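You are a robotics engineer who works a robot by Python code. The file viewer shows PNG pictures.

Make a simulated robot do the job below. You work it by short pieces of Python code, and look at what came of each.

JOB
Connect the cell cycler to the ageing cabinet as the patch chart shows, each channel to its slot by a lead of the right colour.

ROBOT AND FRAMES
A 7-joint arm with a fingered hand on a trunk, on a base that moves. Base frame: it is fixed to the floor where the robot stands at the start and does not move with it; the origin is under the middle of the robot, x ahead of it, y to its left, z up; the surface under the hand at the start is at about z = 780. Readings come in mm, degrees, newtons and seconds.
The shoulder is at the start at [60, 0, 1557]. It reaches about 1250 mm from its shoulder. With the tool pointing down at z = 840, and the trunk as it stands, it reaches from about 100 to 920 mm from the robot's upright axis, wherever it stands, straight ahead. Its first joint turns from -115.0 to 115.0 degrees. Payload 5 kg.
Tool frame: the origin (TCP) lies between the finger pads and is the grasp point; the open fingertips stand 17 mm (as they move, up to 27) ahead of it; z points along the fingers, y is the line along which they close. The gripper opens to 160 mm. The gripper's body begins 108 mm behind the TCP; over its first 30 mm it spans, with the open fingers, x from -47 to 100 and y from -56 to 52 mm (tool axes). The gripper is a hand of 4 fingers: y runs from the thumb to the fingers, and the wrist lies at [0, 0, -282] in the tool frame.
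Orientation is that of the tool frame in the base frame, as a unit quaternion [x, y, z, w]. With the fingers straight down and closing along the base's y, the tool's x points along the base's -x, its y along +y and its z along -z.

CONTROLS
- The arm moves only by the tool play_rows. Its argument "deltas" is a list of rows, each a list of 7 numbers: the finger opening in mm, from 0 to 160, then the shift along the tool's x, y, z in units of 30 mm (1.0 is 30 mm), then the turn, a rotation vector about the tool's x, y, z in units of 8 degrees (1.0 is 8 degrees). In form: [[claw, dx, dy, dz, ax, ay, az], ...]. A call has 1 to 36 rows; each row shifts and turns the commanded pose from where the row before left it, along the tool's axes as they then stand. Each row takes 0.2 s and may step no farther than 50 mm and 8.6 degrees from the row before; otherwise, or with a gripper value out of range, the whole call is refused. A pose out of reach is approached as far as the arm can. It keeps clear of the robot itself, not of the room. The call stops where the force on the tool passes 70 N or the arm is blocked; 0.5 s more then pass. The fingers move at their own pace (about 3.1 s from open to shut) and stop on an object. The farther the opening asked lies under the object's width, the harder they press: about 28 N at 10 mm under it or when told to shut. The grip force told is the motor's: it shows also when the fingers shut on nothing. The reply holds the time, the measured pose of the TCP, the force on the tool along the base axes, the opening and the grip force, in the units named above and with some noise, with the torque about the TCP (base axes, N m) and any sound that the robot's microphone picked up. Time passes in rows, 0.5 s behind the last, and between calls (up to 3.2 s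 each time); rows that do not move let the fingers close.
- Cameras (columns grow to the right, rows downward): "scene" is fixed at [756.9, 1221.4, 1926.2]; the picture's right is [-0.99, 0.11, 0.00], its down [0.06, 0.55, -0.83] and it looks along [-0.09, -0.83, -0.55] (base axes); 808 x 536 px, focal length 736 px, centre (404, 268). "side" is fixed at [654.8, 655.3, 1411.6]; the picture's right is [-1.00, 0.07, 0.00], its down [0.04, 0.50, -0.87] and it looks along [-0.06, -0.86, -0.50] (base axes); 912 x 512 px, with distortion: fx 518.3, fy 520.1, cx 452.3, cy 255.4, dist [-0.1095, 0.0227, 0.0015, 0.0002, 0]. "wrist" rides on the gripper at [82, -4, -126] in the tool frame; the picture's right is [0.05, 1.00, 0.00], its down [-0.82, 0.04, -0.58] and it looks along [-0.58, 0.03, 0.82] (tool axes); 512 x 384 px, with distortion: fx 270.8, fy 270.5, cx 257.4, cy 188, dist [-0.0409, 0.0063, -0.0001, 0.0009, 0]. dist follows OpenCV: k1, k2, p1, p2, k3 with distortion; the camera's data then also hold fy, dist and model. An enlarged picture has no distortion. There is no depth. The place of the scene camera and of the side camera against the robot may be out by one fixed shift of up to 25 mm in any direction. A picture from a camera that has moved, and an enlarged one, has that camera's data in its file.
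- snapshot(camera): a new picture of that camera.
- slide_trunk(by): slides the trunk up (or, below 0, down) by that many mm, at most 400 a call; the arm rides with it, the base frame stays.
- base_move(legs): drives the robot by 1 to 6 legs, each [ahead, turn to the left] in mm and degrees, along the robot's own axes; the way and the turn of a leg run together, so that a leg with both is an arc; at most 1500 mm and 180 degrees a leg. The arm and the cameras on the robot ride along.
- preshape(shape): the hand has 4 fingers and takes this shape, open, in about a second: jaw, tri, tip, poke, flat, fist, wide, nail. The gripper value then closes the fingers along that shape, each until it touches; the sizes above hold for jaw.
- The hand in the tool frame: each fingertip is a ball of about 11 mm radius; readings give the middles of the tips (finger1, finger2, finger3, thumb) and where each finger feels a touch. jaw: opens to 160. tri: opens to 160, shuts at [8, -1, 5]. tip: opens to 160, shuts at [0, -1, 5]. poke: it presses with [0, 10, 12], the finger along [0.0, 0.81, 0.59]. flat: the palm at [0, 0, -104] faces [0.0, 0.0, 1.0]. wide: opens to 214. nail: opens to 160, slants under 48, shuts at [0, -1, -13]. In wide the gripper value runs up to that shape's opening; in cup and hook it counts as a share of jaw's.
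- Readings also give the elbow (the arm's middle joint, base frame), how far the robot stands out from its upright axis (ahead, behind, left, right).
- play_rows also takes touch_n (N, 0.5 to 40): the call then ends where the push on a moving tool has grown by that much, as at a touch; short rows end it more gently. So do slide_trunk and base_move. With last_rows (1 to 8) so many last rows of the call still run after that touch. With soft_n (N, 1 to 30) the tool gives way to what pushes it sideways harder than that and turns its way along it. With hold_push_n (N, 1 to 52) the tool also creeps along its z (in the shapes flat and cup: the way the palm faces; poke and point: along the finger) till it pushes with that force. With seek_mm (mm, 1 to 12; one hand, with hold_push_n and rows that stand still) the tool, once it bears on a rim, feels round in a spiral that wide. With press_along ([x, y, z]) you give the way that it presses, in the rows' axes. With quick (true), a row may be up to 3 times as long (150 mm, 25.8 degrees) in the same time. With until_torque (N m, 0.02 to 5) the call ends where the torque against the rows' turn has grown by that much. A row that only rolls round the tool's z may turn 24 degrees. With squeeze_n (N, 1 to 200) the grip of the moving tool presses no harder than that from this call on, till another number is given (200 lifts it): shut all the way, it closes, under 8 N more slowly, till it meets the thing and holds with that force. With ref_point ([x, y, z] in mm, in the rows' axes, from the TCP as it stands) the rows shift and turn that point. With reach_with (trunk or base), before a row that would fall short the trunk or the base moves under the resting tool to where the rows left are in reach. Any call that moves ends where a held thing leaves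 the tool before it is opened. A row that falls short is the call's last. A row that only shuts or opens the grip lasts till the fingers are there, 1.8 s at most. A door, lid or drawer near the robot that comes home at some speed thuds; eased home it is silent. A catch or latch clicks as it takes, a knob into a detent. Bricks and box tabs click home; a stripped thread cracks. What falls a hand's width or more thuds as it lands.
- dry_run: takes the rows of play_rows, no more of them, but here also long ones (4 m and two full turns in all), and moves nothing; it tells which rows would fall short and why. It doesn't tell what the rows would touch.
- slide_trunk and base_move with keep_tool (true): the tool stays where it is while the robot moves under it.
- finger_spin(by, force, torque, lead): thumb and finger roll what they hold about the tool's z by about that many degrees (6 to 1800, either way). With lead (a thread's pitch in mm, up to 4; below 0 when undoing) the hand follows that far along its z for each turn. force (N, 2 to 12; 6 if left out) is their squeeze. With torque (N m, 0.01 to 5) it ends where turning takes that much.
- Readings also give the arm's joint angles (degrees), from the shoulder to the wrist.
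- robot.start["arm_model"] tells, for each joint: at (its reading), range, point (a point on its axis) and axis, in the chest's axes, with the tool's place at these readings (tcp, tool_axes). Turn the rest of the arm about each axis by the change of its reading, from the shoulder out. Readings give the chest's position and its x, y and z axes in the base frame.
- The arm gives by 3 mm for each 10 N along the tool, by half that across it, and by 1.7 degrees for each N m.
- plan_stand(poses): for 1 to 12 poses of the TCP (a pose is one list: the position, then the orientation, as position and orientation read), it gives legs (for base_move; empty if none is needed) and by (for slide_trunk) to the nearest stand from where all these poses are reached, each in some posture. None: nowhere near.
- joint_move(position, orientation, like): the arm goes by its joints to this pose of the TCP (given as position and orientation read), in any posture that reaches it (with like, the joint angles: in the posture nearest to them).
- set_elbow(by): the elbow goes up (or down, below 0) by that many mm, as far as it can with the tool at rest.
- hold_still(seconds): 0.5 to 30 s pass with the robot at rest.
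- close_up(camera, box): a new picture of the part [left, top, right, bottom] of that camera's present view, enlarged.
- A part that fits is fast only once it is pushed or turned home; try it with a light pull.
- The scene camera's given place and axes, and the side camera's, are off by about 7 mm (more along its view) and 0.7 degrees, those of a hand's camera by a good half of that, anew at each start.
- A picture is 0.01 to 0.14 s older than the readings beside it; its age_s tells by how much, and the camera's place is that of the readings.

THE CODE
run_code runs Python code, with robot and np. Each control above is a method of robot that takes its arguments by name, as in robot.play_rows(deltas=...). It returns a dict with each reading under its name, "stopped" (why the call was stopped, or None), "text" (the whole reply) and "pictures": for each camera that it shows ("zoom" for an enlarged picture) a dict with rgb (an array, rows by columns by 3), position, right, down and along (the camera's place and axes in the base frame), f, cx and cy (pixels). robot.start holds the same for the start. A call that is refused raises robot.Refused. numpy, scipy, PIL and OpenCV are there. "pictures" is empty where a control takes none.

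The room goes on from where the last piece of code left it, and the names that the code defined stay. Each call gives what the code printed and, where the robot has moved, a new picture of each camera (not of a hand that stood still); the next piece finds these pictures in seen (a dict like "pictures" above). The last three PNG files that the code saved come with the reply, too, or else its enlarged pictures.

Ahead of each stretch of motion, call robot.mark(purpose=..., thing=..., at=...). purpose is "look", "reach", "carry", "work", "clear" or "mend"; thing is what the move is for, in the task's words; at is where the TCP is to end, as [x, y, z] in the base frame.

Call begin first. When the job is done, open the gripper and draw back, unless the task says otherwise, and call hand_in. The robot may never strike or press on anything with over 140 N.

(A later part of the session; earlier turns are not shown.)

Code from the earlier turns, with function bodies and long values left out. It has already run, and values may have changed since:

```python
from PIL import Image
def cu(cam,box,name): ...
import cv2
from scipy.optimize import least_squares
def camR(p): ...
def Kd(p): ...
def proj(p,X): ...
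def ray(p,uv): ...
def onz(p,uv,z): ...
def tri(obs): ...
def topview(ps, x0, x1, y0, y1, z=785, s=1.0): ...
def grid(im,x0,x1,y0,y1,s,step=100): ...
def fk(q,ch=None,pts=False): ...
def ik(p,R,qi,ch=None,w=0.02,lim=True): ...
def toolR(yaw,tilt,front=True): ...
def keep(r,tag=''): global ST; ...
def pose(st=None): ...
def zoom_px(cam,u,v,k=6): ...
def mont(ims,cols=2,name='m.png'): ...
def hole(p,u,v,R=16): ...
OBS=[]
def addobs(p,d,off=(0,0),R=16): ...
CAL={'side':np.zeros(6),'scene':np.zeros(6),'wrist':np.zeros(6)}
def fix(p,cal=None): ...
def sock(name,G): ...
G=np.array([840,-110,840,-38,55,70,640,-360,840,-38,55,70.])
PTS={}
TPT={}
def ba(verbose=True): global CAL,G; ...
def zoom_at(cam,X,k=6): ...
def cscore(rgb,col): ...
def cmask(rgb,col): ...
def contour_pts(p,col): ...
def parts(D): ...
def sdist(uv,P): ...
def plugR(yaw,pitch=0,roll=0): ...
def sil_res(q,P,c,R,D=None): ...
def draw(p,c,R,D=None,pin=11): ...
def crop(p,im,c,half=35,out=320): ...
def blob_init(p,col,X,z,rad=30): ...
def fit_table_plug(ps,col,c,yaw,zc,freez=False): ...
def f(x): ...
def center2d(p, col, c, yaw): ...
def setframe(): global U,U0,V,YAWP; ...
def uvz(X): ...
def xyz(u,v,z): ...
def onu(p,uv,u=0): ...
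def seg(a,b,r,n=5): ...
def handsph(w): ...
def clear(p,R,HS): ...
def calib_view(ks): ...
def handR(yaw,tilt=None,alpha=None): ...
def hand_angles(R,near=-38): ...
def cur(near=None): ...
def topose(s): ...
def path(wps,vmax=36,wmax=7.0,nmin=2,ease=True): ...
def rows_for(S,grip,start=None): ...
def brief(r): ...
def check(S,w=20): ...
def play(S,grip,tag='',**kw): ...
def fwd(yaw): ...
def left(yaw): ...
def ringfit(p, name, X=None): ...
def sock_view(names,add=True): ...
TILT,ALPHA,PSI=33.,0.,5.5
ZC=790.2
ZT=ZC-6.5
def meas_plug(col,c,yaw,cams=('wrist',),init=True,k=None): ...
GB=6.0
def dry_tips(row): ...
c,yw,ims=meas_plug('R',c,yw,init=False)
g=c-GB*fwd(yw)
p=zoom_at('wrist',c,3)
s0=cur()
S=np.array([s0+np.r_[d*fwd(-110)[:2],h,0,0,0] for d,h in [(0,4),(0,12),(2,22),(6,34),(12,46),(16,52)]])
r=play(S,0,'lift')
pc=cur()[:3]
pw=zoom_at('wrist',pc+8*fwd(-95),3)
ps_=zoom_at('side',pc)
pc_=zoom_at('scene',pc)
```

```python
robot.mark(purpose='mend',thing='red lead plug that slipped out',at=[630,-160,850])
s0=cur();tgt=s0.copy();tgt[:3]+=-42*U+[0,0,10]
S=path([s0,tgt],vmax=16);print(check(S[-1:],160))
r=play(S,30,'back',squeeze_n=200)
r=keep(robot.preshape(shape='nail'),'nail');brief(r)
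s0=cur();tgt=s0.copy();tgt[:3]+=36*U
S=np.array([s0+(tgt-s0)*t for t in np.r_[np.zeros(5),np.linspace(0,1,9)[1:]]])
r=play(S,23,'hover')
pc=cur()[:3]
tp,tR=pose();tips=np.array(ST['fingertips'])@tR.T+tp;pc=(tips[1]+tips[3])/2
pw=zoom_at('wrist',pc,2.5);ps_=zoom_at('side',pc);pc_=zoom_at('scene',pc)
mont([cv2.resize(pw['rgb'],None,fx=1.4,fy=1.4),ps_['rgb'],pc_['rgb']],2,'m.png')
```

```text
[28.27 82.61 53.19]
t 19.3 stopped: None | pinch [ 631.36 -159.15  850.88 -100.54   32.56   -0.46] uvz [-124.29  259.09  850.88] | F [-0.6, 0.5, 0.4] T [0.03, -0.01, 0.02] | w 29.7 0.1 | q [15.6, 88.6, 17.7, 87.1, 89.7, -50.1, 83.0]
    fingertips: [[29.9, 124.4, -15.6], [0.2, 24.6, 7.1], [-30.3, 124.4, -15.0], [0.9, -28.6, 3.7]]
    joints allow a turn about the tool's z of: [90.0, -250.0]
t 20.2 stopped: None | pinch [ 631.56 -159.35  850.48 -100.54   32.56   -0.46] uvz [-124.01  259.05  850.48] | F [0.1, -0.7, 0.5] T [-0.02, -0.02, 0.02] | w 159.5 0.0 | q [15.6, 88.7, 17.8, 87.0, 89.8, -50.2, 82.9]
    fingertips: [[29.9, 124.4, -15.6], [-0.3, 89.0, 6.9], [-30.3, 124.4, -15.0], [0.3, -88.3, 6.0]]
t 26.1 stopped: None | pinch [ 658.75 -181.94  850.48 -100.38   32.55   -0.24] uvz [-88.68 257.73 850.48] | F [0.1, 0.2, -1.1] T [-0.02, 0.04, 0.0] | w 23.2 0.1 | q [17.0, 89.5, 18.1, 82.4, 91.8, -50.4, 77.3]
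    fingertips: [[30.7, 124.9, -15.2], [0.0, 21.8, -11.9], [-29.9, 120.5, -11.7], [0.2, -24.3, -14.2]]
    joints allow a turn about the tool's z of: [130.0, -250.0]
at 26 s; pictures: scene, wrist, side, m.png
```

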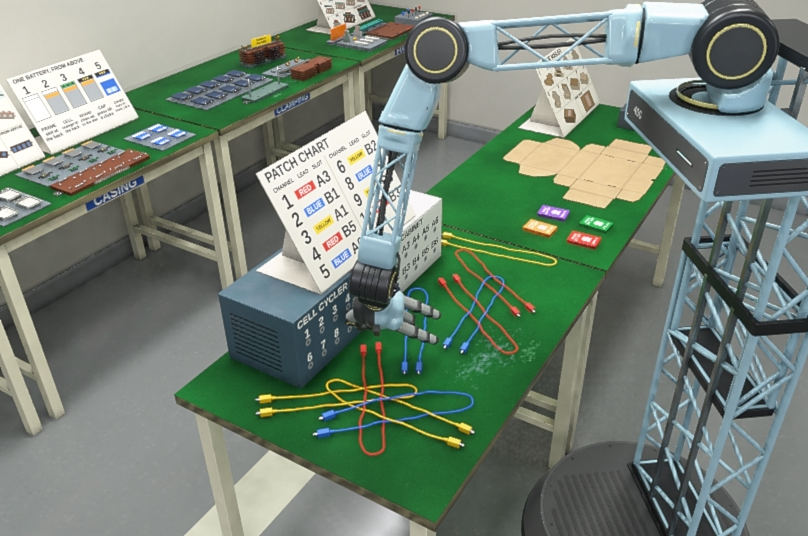

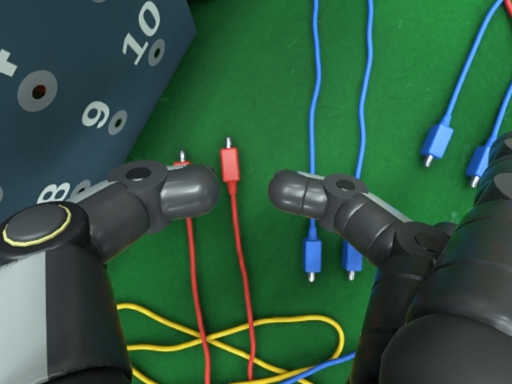

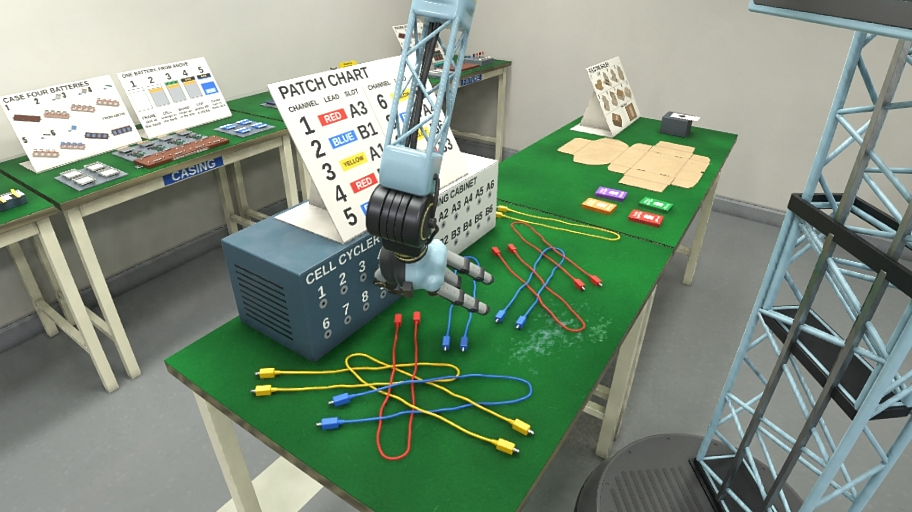

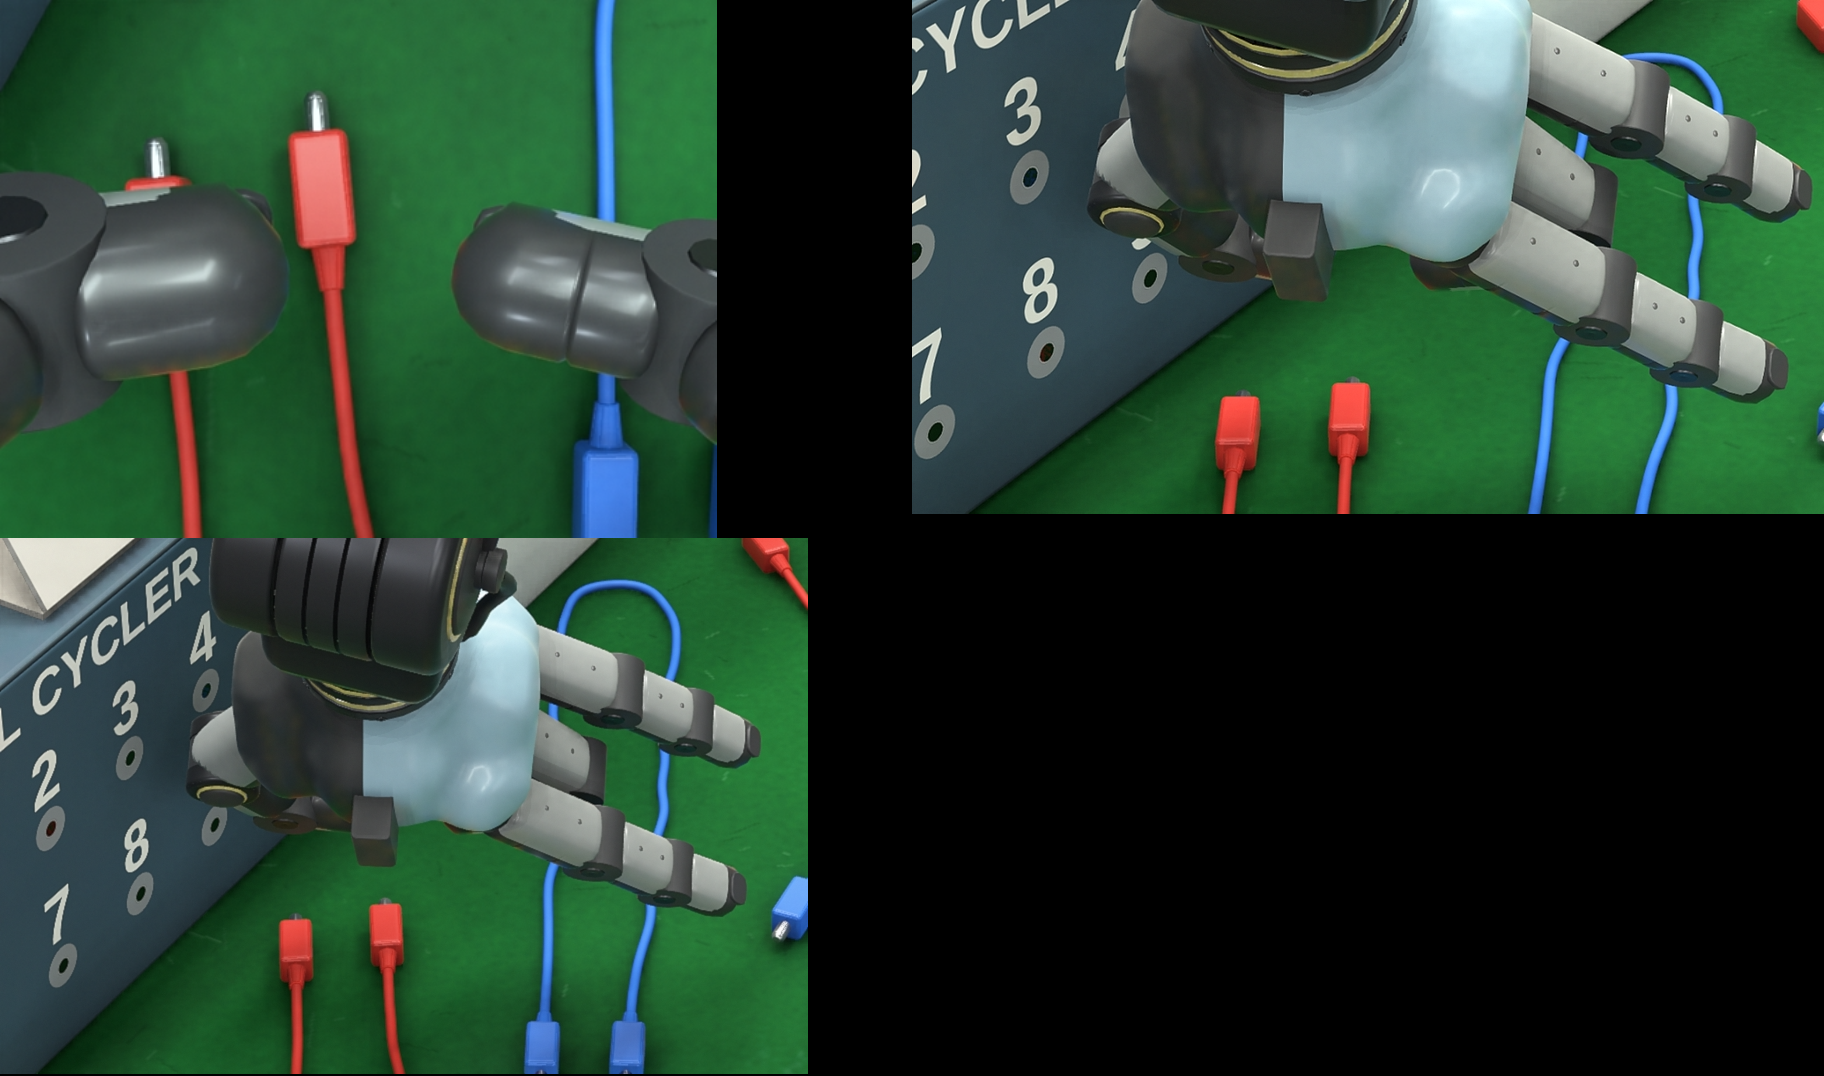

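```python
def toolcam(p):
    q=fix(p);tp,tR=pose(p['st']);o=dict(q)
    o['position']=tR.T@(q['position']-tp)
    for k in('right','down','along'):o[k]=tR.T@q[k]
    return o
w=dict(seen['wrist'],cam='wrist',st=ST);T=toolcam(w);print(T['position'],T['along'],T['right'])
def onx(T,uv,x):
    r=ray(T,uv)[0];return T['position']+r*(x-T['position'][0])/r[0]
for n,uv,x in [('th ball',(192,190),0),('th dist',(137,174),15),('th mid',(37,225),17),('f ball',(290,192),0),('f dist',(345,184),13),('f mid',(428,238),14)]: print(n,onx(T,uv,x))
print('tip shape')
for n,uv,x in [('th dist',(172,170),15),('th mid',(78,215),17),('f dist',(326,175),13),('f mid',(388,231),14)]: print(n,onx(T,uv,x))
# fresh zooms for a better hand-eye fit: sockets and the plugs that have not moved
ims=sock_view(['9','10','4','5'])
calib_view(['B2a','B3a'])
ba(True);setframe()
tp,tR=pose();tips=np.array(ST['fingertips'])@tR.T+tp
out=[]
for t,rr in zip(tips[[3,1]],(13,10.5)):
    p=zoom_at('wrist',t,4);q=fix(p);im=p['rgb'].copy();im=np.clip(im*1.6,0,255).astype(np.uint8)
    u,v=proj(q,t)[0];cv2.circle(im,(int(u),int(v)),int(rr*q['f']/((t-q['position'])@q['along'])),(255,255,255),1);out.append(cv2.resize(im,None,fx=1.5,fy=1.5))
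mont(out,2,'m2.png')
```

```text
[  82.18    1.39 -127.23] [-0.58  0.04  0.81] [ 0.06  1.   -0.01]
th ball [  0.   -26.24 -16.1 ]
th dist [ 15.   -47.56 -26.08]
th mid [ 17.   -68.12 -62.28]
f ball [  0.    23.94 -14.44]
f dist [ 13.    47.08 -24.21]
f mid [ 14.    68.5  -58.92]
tip shape
th dist [ 15.   -33.11 -21.59]
th mid [ 17.   -57.26 -56.53]
f dist [ 13.    39.64 -17.07]
f mid [ 14.    54.48 -55.83]
9 [ 0.   -1.01  0.27] r 3.24 e 0.04
10 [-0.   -1.13  0.28] r 3.23 e 0.03
4 [ 0.   -1.07  0.58] r 3.27 e 0.03
5 [0.   5.66 5.91] r 2.8 e 0.48
B2a [-1.08 -0.54  0.  ]
B3a [-1.51 -0.51  0.  ]
side ['3', '4', '5', '2', '10', '9'] [0.12 0.13 0.17 0.04 0.24 0.18]
side ['1', '6', '7', '8'] [0.29 0.29 0.12 0.05]
side ['A1', 'A2', 'A3', 'A4', 'A5', 'A6', 'B1', 'B2', 'B3', 'B4', 'B5', 'B6'] [0.37 0.19 0.07 0.07 0.17 0.31 0.34 0.23 0.1  0.1  0.21 0.42]
scene ['1', '2', '3', '4', '5', '6', '7', '8', '9', '10'] [0.24 0.13 0.07 0.05 0.11 0.12 0.01 0.07 0.11 0.21]
scene ['A1', 'A2', 'A3', 'A4', 'A5', 'A6', 'B1', 'B2', 'B3', 'B4', 'B5', 'B6'] [0.27 0.09 0.07 0.04 0.12 0.05 0.32 0.1  0.11 0.12 0.14 0.22]
wrist ['B6', 'A6', 'B5', 'A5', 'B4', 'A4', 'B3'] [0.34 0.19 0.24 0.12 0.16 0.08 0.18]
wrist ['A3', 'B2', 'B1', 'A2'] [0.46 0.26 0.37 0.54]
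wrist ['R3a'] [0.28]
side ['R3a'] [0.24]
scene ['R3a'] [0.09]
wrist ['R3b'] [0.53]
side ['R3b'] [0.45]
scene ['R3b'] [0.28]
wrist ['R2a'] [0.07]
side ['R2a'] [0.08]
scene ['R2a'] [0.12]
wrist ['R2b'] [0.04]
side ['R2b'] [0.25]
scene ['R2b'] [0.24]
wrist ['B3a'] [1.26]
side ['B3a'] [1.46]
scene ['B3a'] [0.7]
side ['R1a'] [0.06]
scene ['R1a'] [0.08]
side ['R1b'] [0.37]
scene ['R1b'] [0.21]
side ['B2a'] [0.3]
scene ['B2a'] [0.14]
side ['B2b'] [0.31]
scene ['B2b'] [0.26]
side ['B3b'] [0.3]
scene ['B3b'] [0.27]
wrist ['R3a'] [0.24]
wrist ['R3b'] [0.71]
wrist ['B3a'] [5.35]
wrist ['B3b'] [0.2]
wrist ['B2a'] [6.99]
wrist ['B2b'] [0.12]
wrist ['8'] [0.22]
wrist ['9'] [0.21]
wrist ['10'] [0.55]
wrist ['4'] [1.45]
wrist ['R1b'] [0.19]
wrist ['B2a'] [2.11]
wrist ['B3a'] [4.59]
wrist ['9'] [1.51]
wrist ['10'] [2.09]
wrist ['4'] [0.43]
wrist ['B2a'] [3.39]
wrist ['B3a'] [2.86]
G [ 830.34 -102.54  819.71  -37.43   51.92   67.75  636.82 -354.5   820.28  -37.52   51.81   67.82] 
 sd [1.22 1.18 0.58 0.13 0.13 0.24 0.63 0.88 0.7  0.12 0.1  0.19]
{'side': array([-0.88, -4.75,  4.67, -0.14, -0.16, -0.56]), 'scene': array([ 8.67, -9.28, 21.99,  0.38, -0.54,  0.4 ]), 'wrist': array([ 5.75, -0.83,  7.12, -0.2 ,  0.7 ,  0.04])} 
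 sd wrist [0.96 0.82 0.83 0.06 0.05 0.13]
{'R3a': array([ 307.99, -291.42,  785.75]), 'R3b': array([ 265.65, -304.16,  785.5 ]), 'R2a': array([ 473.91, -448.17,  785.33]), 'R2b': array([ 432.13, -460.53,  785.27]), 'B3a': array([ 500.87, -187.31,  785.24]), 'R1a': array([ 704.36, -185.85,  783.98]), 'R1b': array([ 665.89, -183.59,  784.26]), 'B2a': array([ 614.25, -110.05,  784.87]), 'B2b': array([ 571.02, -102.29,  785.94]), 'B3b': array([ 462.85, -163.71,  785.74])} {}
at 26 s; pictures: m.png, m2.png
```

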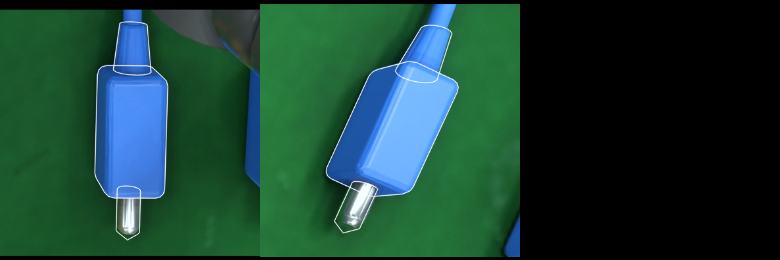

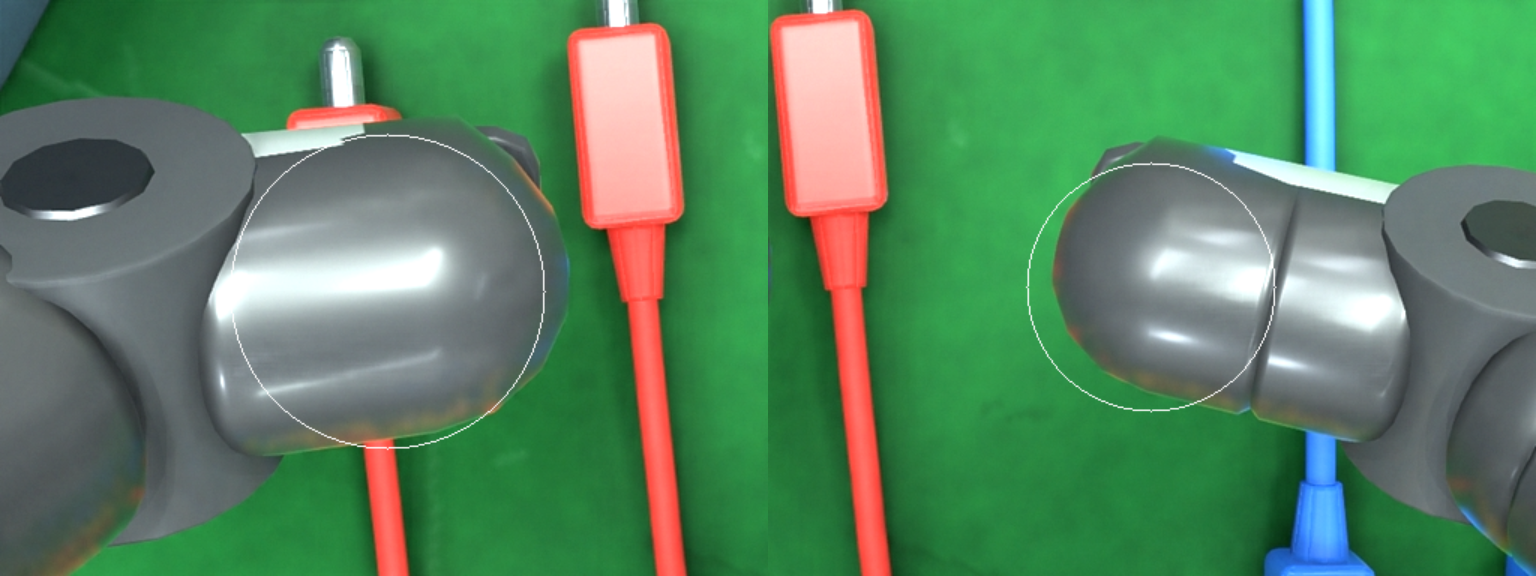

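```python
pa=zoom_at('wrist',tips[3],4);pb=zoom_at('wrist',tips[1],4)
TPT['thN']=(np.array(ST['fingertips'][3]),np.array([.5,.7,.7]));TPT['fN']=(np.array(ST['fingertips'][1]),np.array([.5,.7,.7]))
OBS.append((pa,'thN',np.array([418,282])/1.5));OBS.append((pb,'fN',np.array([1176-768,270])/1.5))
def ba(verbose=False,sp=0.6,sa=0.08):
    global G,CAL
    names=list(PTS);tn=list(TPT)
    pics={}
    for p,n,c in OBS: pics.setdefault(id(p),(p,[],[]));pics[id(p)][1].append(n);pics[id(p)][2].append(c)
    views=sorted({p['st']['clock'] for p,_,_ in pics.values() if p['cam']=='wrist'})
    x0=np.r_[G,CAL['side'],CAL['scene'],CAL['wrist'],np.array([PTS[n] for n in names]).ravel(),np.array([TPT[n][0] for n in tn]).ravel(),np.zeros(6*len(views)),ZC]
    def un(x):
        cal={'side':x[12:18],'scene':x[18:24],'wrist':x[24:30]}
        P={n:x[30+3*i:33+3*i] for i,n in enumerate(names)};o=30+3*len(names)
        T={n:x[o+3*i:o+3+3*i] for i,n in enumerate(tn)};o+=3*len(tn)
        N={v:x[o+6*i:o+6+6*i] for i,v in enumerate(views)}
        return x[:12],cal,P,T,N
    def res(x,split=False):
        g,cal,P,T,N=un(x);out=[]
        for p,ns,cs in pics.values():
            tp,tR=pose(p['st']);cl=cal
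            if p['cam']=='wrist' and ns[0] not in T: cl={'wrist':cal['wrist']+N[p['st']['clock']]}
            X=[P[n] if n in P else (tp+tR@T[n] if n in T else sock(n,g)) for n in ns]
            e=proj(fix(p,cl),X)-np.array(cs)
            out.append((e/np.array([(1.0 if n in P else (4 if n in T else 0.5)) for n in ns])[:,None]).ravel())
            if split and np.hypot(*e.T).max()>0.8: print(p['cam'],p['st']['clock'],ns,np.hypot(*e.T))
        out+= [cal['side']/[15,15,15,.6,.6,.6],cal['scene']/[15,15,15,.6,.6,.6],cal['wrist']/[3,3,4,.35,.35,.35],[(g[2]-g[8])/1]]
        for n in tn: out.append((T[n]-TPT[n][0])/TPT[n][1])
        for v in views: out.append(N[v]/[sp,sp,sp,sa,sa,sa])
        out.append([(P[n][2]-x[-1])/0.3 for n in names])
        return np.concatenate(out)
    s=least_squares(res,x0,loss='soft_l1',f_scale=2,x_scale='jac')
    G,CAL,P,T,N=un(s.x);PTS.update(P)
    sd=np.sqrt(np.diag(np.linalg.inv(s.jac.T@s.jac)))
    res(s.x,True)
    print('G',G,'\n sd',sd[:12]);print(CAL,'\n sd wrist',sd[24:30]);print('plug z',s.x[-1],sd[-1]);print(N);print(T)
    return s.x[-1]
zc=ba();setframe()
```

```text
wrist 11.3 ['B2a'] [0.85]
wrist 26.1 ['thN'] [1.44]
wrist 26.1 ['fN'] [2.32]
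G [ 833.14 -101.69  823.41  -37.63   52.05   67.97  638.1  -354.74  823.31  -37.64   52.09   68.02] 
 sd [0.91 0.89 1.38 0.1  0.09 0.15 0.63 0.65 1.37 0.1  0.08 0.15]
{'side': array([-5.31, -6.87, -1.48, -0.11,  0.01, -0.43]), 'scene': array([  3.33, -10.24,  12.78,   0.43,  -0.4 ,   0.53]), 'wrist': array([ 3.96,  0.14,  2.99, -0.29,  0.7 ,  0.2 ])} 
 sd wrist [0.56 0.52 1.39 0.06 0.07 0.11]
plug z 788.0084749675043 1.3518716597397797
{0.9: array([ 0.18,  0.02, -0.12, -0.01,  0.03, -0.08]), 8.0: array([ 0.4 , -0.13, -0.01,  0.02,  0.02,  0.08]), 11.3: array([ 0.14, -0.16, -0.27, -0.03,  0.01,  0.02]), 26.1: array([-0.34,  0.38,  0.41,  0.  , -0.03, -0.01])}
{'thN': array([  0.08, -24.46, -14.41]), 'fN': array([  0.11,  22.32, -11.84])}
at 26 s; pictures: 157_zoom.png, 159_zoom.png
```

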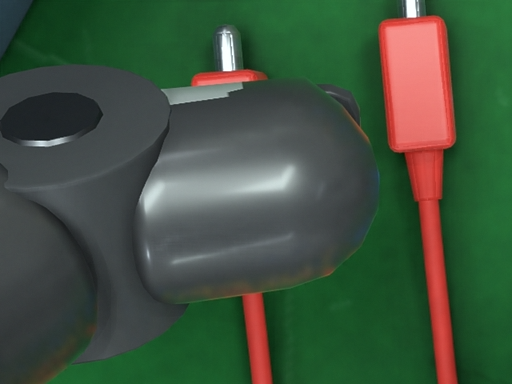

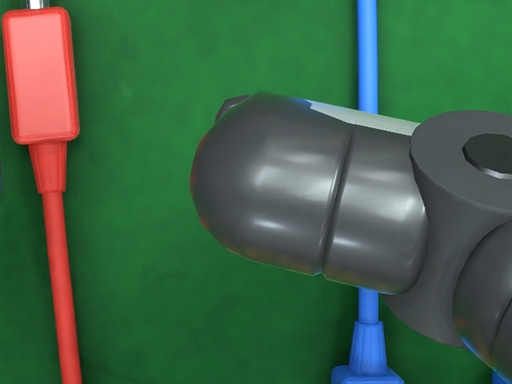

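```python
ZC=787.7;ZT=781.2
c,yw,ims=meas_plug('R',(672,-188),-93)
ca,ya,ims2=meas_plug('R',(712,-183),-93,cams=('side','scene'))
s0=cur();tgt=s0.copy();tgt[:3]+=-32*U
r=play(path([s0,tgt],vmax=16),60,'back')
r=keep(robot.preshape(shape='tip'),'tip')
TILT,ALPHA,PSI=32.,-2.0,3.0
PC=np.array([0,0.0,5.2]);GB=5.
g=c-GB*fwd(yw)
s0=cur();tgt=np.r_[(g-11*fwd(yw))[:2],ZT+15+8,yw-PSI,TILT,ALPHA]
mid=np.r_[(g-11*fwd(yw))[:2]-8*U[:2],ZT+50,yw-PSI,TILT,ALPHA]
S=np.array([s0+(mid-s0)*t for t in np.linspace(0,1,13)[1:]**2]+list(path([mid,tgt],vmax=10)))
r=play(S,19,'down');print(tgt-cur())
c,yw,ims=meas_plug('R',c,yw,init=False)
Image.fromarray(zoom_at('wrist',c,3)['rgb']).save('m.png')
```

```text
plug [ 670.92 -189.86  787.7 ] -92.9 res 0.03 uvz [-74.66 259.38 787.7 ]
plug [ 708.68 -184.62  787.7 ] -93.2 res 0.07 uvz [-47.96 286.58 787.7 ]
t 27.5 stopped: None | pinch [ 634.76 -162.15  850.58 -100.44   32.54   -0.43] uvz [-120.22  259.24  850.58] | F [-0.6, 0.0, 0.1] T [-0.03, -0.02, 0.01] | w 60.0 0.1 | q [15.7, 88.7, 17.7, 86.5, 89.9, -50.1, 82.3]
    fingertips: [[30.7, 124.9, -15.2], [-0.2, 40.3, -2.8], [-30.1, 124.6, -14.2], [0.5, -43.1, -4.6]]
    joints allow a turn about the tool's z of: [90.0, -250.0]
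t 34.9 stopped: None | pinch [ 669.69 -174.09  804.81  -96.07   32.37   -2.02] uvz [-85.26 271.11 804.81] | F [0.5, 0.2, 0.3] T [0.02, 0.05, 0.03] | w 19.7 0.1 | q [14.9, 94.1, 16.6, 78.1, 87.1, -47.7, 77.8]
    fingertips: [[30.2, 123.1, -12.7], [-0.2, 19.4, 5.4], [-30.1, 123.8, -14.5], [-0.4, -21.5, 4.3]]
    joints allow a turn about the tool's z of: [90.0, -250.0]
[ 2.05  0.21 -0.61  0.14 -0.37  0.02]
plug [ 673.41 -189.8   787.7 ] -93.0 res 0.02 uvz [-72.73 260.94 787.7 ]
at 35 s; pictures: scene, wrist, side, m.png
```

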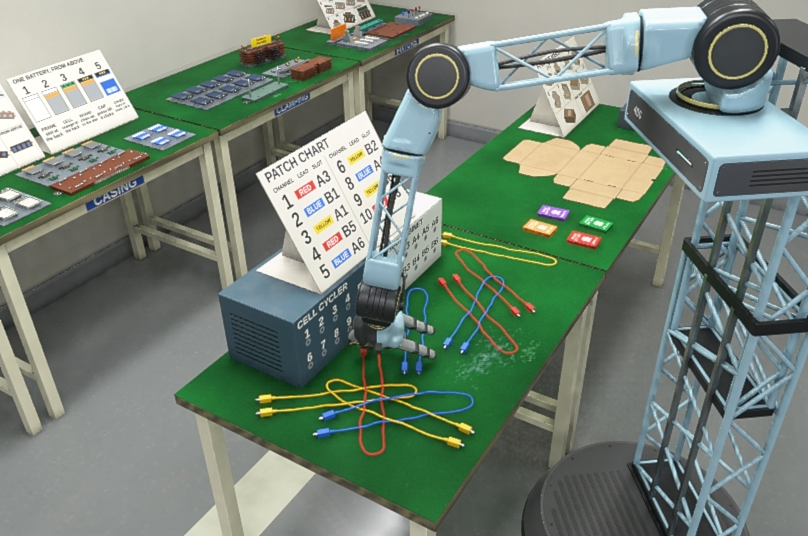

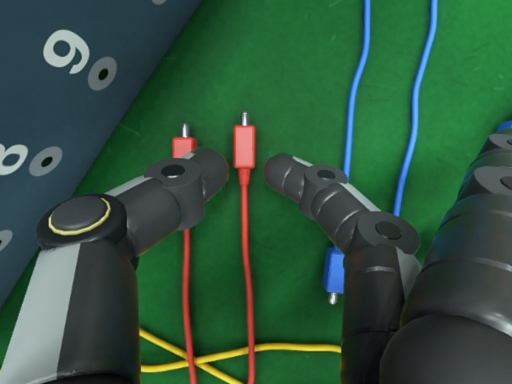

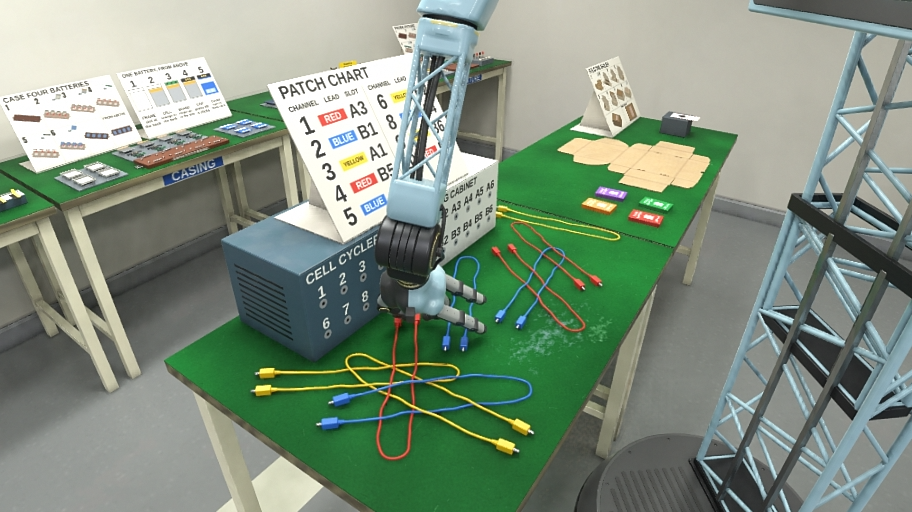

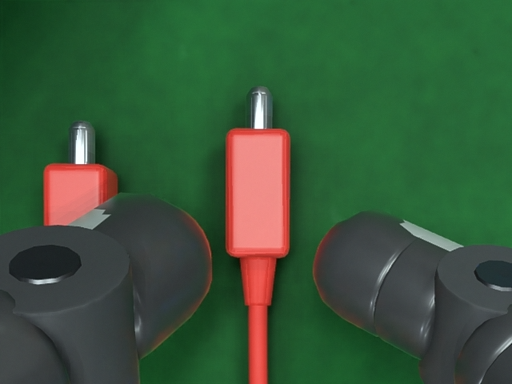

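```python
def st_(xy,z,yaw): return np.r_[xy[:2],z,yaw,TILT,ALPHA]
g=c-GB*fwd(yw)
S=np.array([st_(g-b*fwd(yw),ZT+15+h,yw-PSI) for b,h in [(9,4.5),(5,2),(0,1),(0,-1),(0,-3),(0,-5),(0,-7)]])
r=play(S,19,'touch',touch_n=6);print(S[2]-cur())
c,yw,ims=meas_plug('R',c,yw,init=False)
p1=zoom_at('wrist',c,3)
r=keep(robot.play_rows(deltas=[[0,0,0,0,0,0,0]]*2,squeeze_n=4),'close');brief(r)
p2=zoom_at('wrist',c,3)
mont([cv2.resize(p['rgb'],None,fx=1.6,fy=1.6) for p in(p1,p2)],2,'m.png')
```

```text
t 36.8 stopped: stopped in row 7: the force on the tool changed by as much as was asked; the commanded pose now lies on the row's line, as far along as the tool got | pinch [ 674.59 -184.63  795.08  -96.04   31.7    -1.97] uvz [-74.94 265.75 795.08] | F [-0.8, 0.4, 2.1] T [0.0, 0.04, -0.01] | w 19.9 0.0 | q [15.7, 95.3, 16.5, 76.0, 87.3, -46.9, 76.1]
    fingertips: [[30.2, 123.1, -12.7], [-0.2, 19.4, 5.4], [-30.1, 123.8, -14.5], [-0.4, -21.5, 4.3]]
    touch: [-, [-6.4, 17.9, 17.9], -, -]
    joints allow a turn about the tool's z of: [100.0, -240.0]
[-0.92 -0.17  2.12  0.    0.3  -0.03]
plug [ 672.66 -189.75  787.7 ] -92.8 res 0.04 uvz [-73.35 260.52 787.7 ]
t 37.7 stopped: None | pinch [ 674.18 -183.23  796.58  -95.98   31.71   -1.79] uvz [-76.12 266.61 796.58] | F [-1.7, 1.5, 6.0] T [-0.01, 0.13, -0.06] | w 4.8 3.8 | q [15.7, 95.2, 16.5, 76.2, 87.4, -47.0, 76.0]
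    mean force: [-1.24, 0.64, 3.25]
    fingertips: [[30.1, 122.3, -13.0], [0.1, 17.1, 8.1], [-30.1, 123.8, -14.5], [0.3, -16.0, 4.7]]
    touch: [-, [-5.8, 13.0, 16.9], -, [-1.2, -5.8, 8.2]]
    joints allow a turn about the tool's z of: [100.0, -240.0]
at 38 s; pictures: scene, wrist, side, m.png
```

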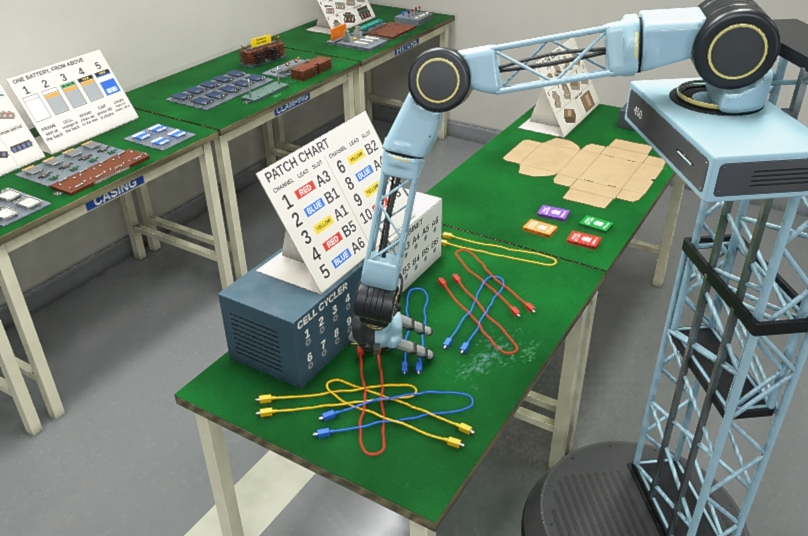

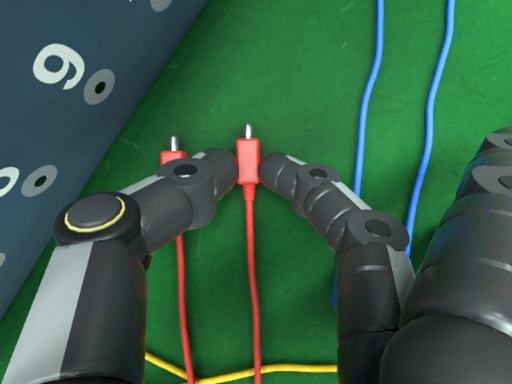

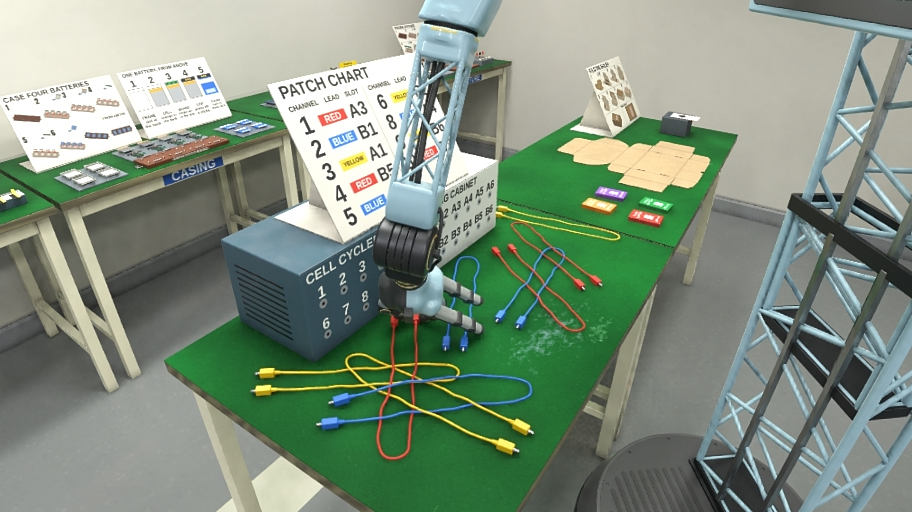

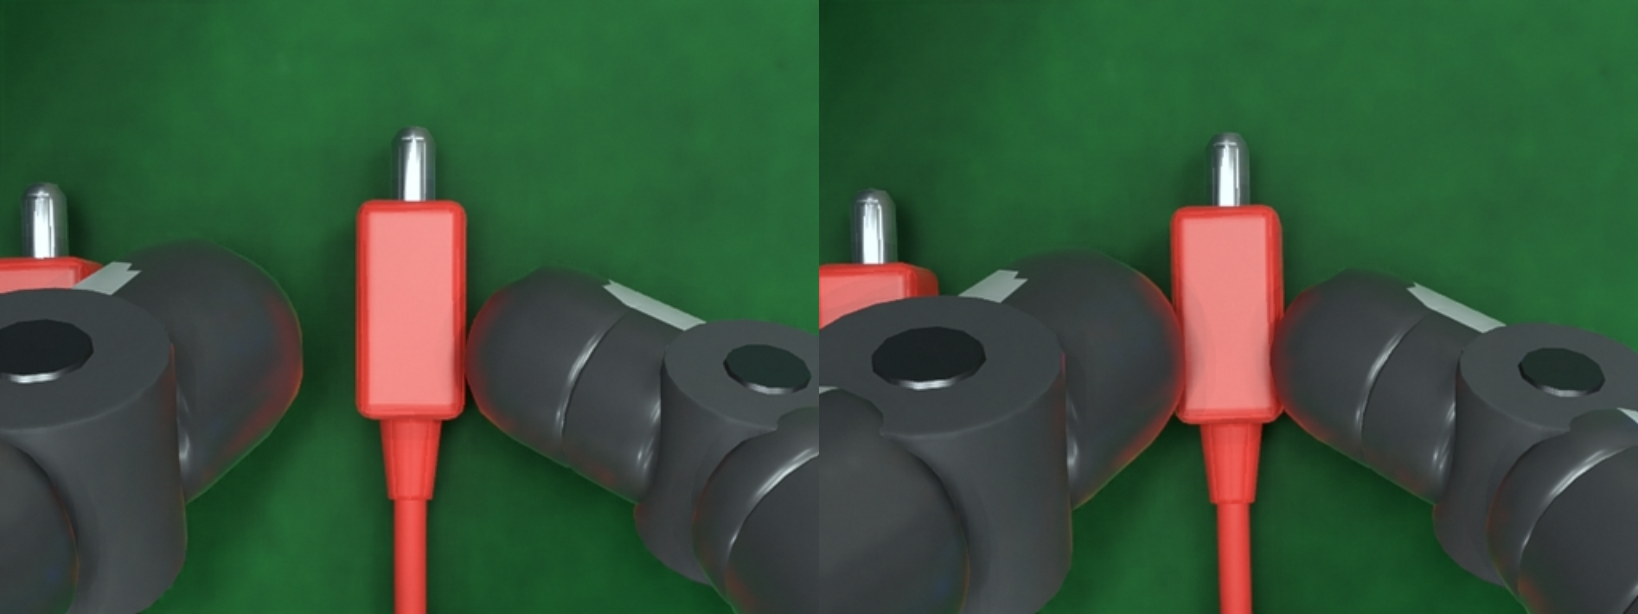

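```python
robot.mark(purpose='carry',thing='red lead plug to slot B3',at=(sock('B3',G)-19*U).tolist())
s0=cur()
S=np.array([s0+np.r_[0,0,h,0,0,0] for h in (3,8,12)])
r=play(S,0,'lift')
pc=cur()[:3];P=[zoom_at('wrist',pc+6*fwd(yw),3)];Q=[zoom_at('side',pc)]
for i in range(2):
    if r['stopped']:break
    r=keep(robot.hold_still(seconds=1.5),'hold');brief(r);P.append(zoom_at('wrist',pc+6*fwd(yw),3));Q.append(zoom_at('side',pc))
mont([p['rgb'] for p in P]+[cv2.resize(p['rgb'][161:353,328:584],(512,384)) for p in Q],len(P),'m.png')
```

```text
t 38.8 stopped: None | pinch [ 674.8  -184.44  805.78  -96.16   31.8    -2.09] uvz [-74.9  266.03 805.78] | F [0.3, 0.2, 0.0] T [-0.02, 0.0, 0.0] | w 6.3 2.9 | q [15.9, 93.9, 16.5, 77.7, 87.1, -47.0, 76.6]
    fingertips: [[30.1, 111.5, -5.1], [-0.3, 15.0, 7.4], [-30.3, 111.4, -4.0], [0.0, -15.7, 3.0]]
    touch: [-, [-1.2, 6.8, 8.2], -, [-1.2, -5.4, 7.8]]
    joints allow a turn about the tool's z of: [100.0, -240.0]
t 40.3 stopped: None | pinch [ 674.7  -184.44  805.68  -96.16   31.8    -2.09] uvz [-74.98 265.97 805.68] | F [0.8, 0.3, 0.1] T [0.0, 0.0, -0.01] | w 6.3 3.4 | q [15.8, 93.9, 16.5, 77.7, 87.2, -47.0, 76.6]
    mean force: [0.21, 0.16, -0.25]
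    fingertips: [[30.4, 110.6, -3.6], [-0.3, 15.0, 7.4], [-30.3, 111.4, -4.0], [0.0, -15.7, 3.0]]
    touch: [-, [-1.4, 7.0, 7.7], -, [-0.9, -5.7, 7.4]]
t 41.8 stopped: None | pinch [ 674.7  -184.44  805.68  -96.16   31.8    -2.09] uvz [-74.98 265.97 805.68] | F [0.3, 0.4, -0.5] T [0.03, 0.03, 0.0] | w 6.3 2.7 | q [15.8, 93.9, 16.5, 77.7, 87.2, -47.0, 76.6]
    mean force: [0.0, 0.09, -0.41]
    fingertips: [[30.4, 110.6, -3.6], [-0.3, 15.0, 7.4], [-30.3, 111.4, -4.0], [0.0, -15.7, 3.0]]
    touch: [-, [-1.5, 6.8, 8.2], -, [-1.9, -5.6, 8.5]]
at 42 s; pictures: scene, wrist, side, m.png
```

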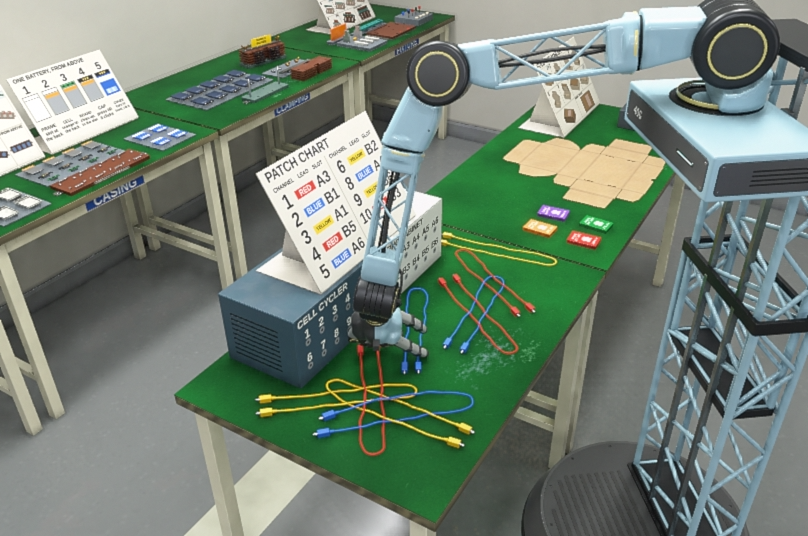

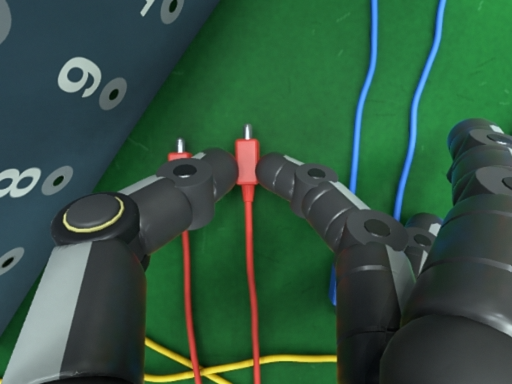

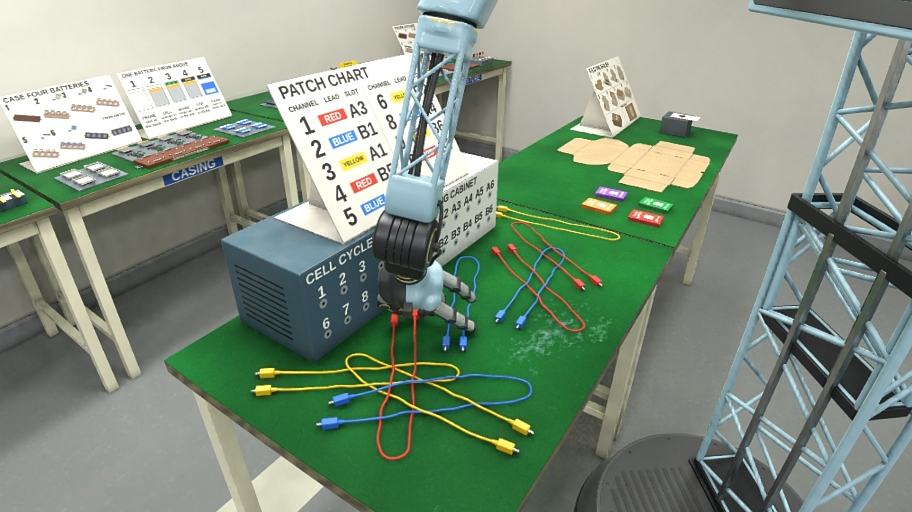

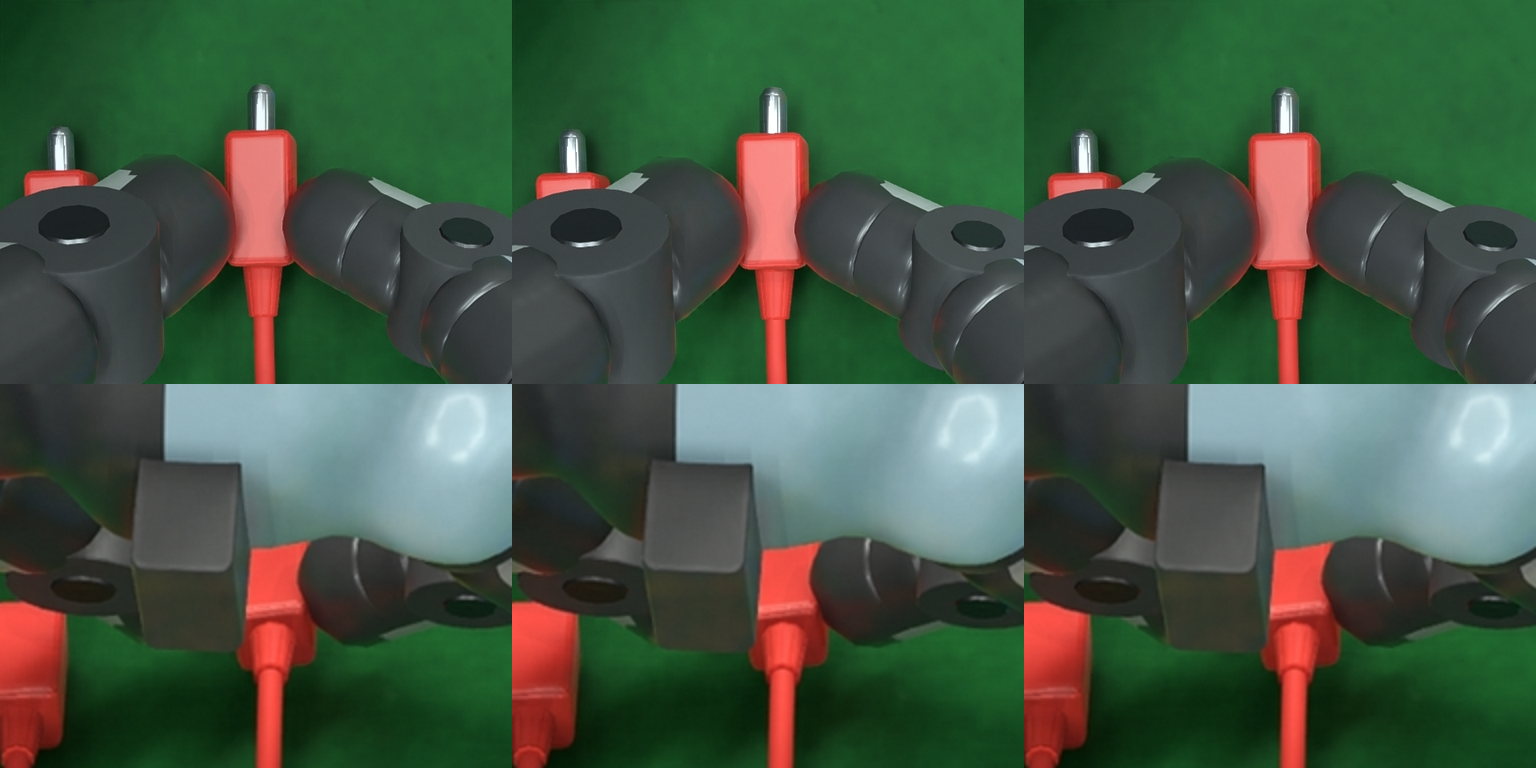

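```python
import inspect
_ls=least_squares
def ba2(zprior=(787.0,0.4),**kw):
    global least_squares
    def wrap(res,x0,**k): return _ls(lambda x:np.r_[res(x),(x[-1]-zprior[0])/zprior[1]],x0,**k)
    least_squares=wrap
    try: z=ba(**kw)
    finally: least_squares=_ls
    setframe();return z
ZC=ba2();ZT=ZC-6.5
s0=cur();B3=uvz(sock('B3',G));print(B3)
def W(u,v,z,yaw,tilt=None,alpha=None): return np.r_[xyz(u,v,z),yaw,TILT if tilt is None else tilt,ALPHA if alpha is None else alpha]
a=uvz(s0[:3])
S=path([s0,W(a[0]-2,a[1]-25,845,-90),W(-80,110,862,-62),W(-62,B3[1]+12,842,YAWP-5),W(-44,B3[1],B3[2]+9.3,YAWP-4)],vmax=28,wmax=5)
print(len(S),check(S))
r=play(S,0,'carry')
def look3(X,kw=2.5):
    ps=[zoom_at('wrist',X,kw),zoom_at('side',X),zoom_at('scene',X)]
    def cc(p):
        u,v=proj(fix(p),X)[0];return cv2.warpAffine(p['rgb'],np.array([[2.2,0,300-2.2*u],[0,2.2,288-2.2*v]]),(600,576),flags=cv2.INTER_CUBIC)
    mont([cv2.resize(ps[0]['rgb'],None,fx=1.5,fy=1.5),cc(ps[1]),cc(ps[2])],3,'m.png');return ps
ps=look3(sock('B3',G)-25*U)
```

```text
wrist 11.3 ['B2a'] [0.85]
wrist 26.1 ['thN'] [1.06]
wrist 26.1 ['fN'] [2.02]
G [ 833.19 -101.63  822.48  -37.61   52.06   67.98  638.22 -354.76  822.38  -37.62   52.09   68.04] 
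 sd [0.9  0.88 0.47 0.1  0.09 0.15 0.6  0.65 0.46 0.1  0.08 0.14]
{'side': array([-4.95, -6.2 , -1.18, -0.12, -0.02, -0.44]), 'scene': array([ 3.93, -9.73, 13.01,  0.43, -0.43,  0.52]), 'wrist': array([ 3.86,  0.09,  3.84, -0.28,  0.7 ,  0.19])} 
 sd wrist [0.53 0.52 0.73 0.06 0.07 0.1 ]
plug z 787.080951687016 0.38652033337339575
{0.9: array([ 0.16, -0.1 , -0.16, -0.01,  0.03, -0.08]), 8.0: array([ 0.44, -0.28, -0.01,  0.04,  0.03,  0.09]), 11.3: array([ 0.09, -0.03, -0.24, -0.04,  0.01,  0.01]), 26.1: array([-0.33,  0.4 ,  0.45, -0.01, -0.03, -0.01])}
{'thN': array([  0.11, -24.4 , -14.36]), 'fN': array([  0.13,  22.2 , -11.79])}
[  0.03   4.4  822.38]
15 [22.17 40.13 18.27]
t 45.5 stopped: None | pinch [ 539.09 -410.66  830.79  -41.24   31.84   -2.11] uvz [-44.36   3.78 830.79] | F [-0.3, 0.1, 0.9] T [0.01, -0.01, 0.02] | w 5.6 3.2 | q [41.3, 87.5, -0.3, 100.3, -3.7, -39.7, 93.0]
    fingertips: [[29.3, 108.6, -3.0], [-0.3, 15.0, 7.4], [-30.4, 109.8, -4.3], [0.2, -17.7, 4.7]]
    touch: [-, [-1.3, 5.4, 8.8], -, [-3.5, -7.1, 9.1]]
    joints allow a turn about the tool's z of: [150.0, -150.0]
at 45 s; pictures: scene, wrist, side
```

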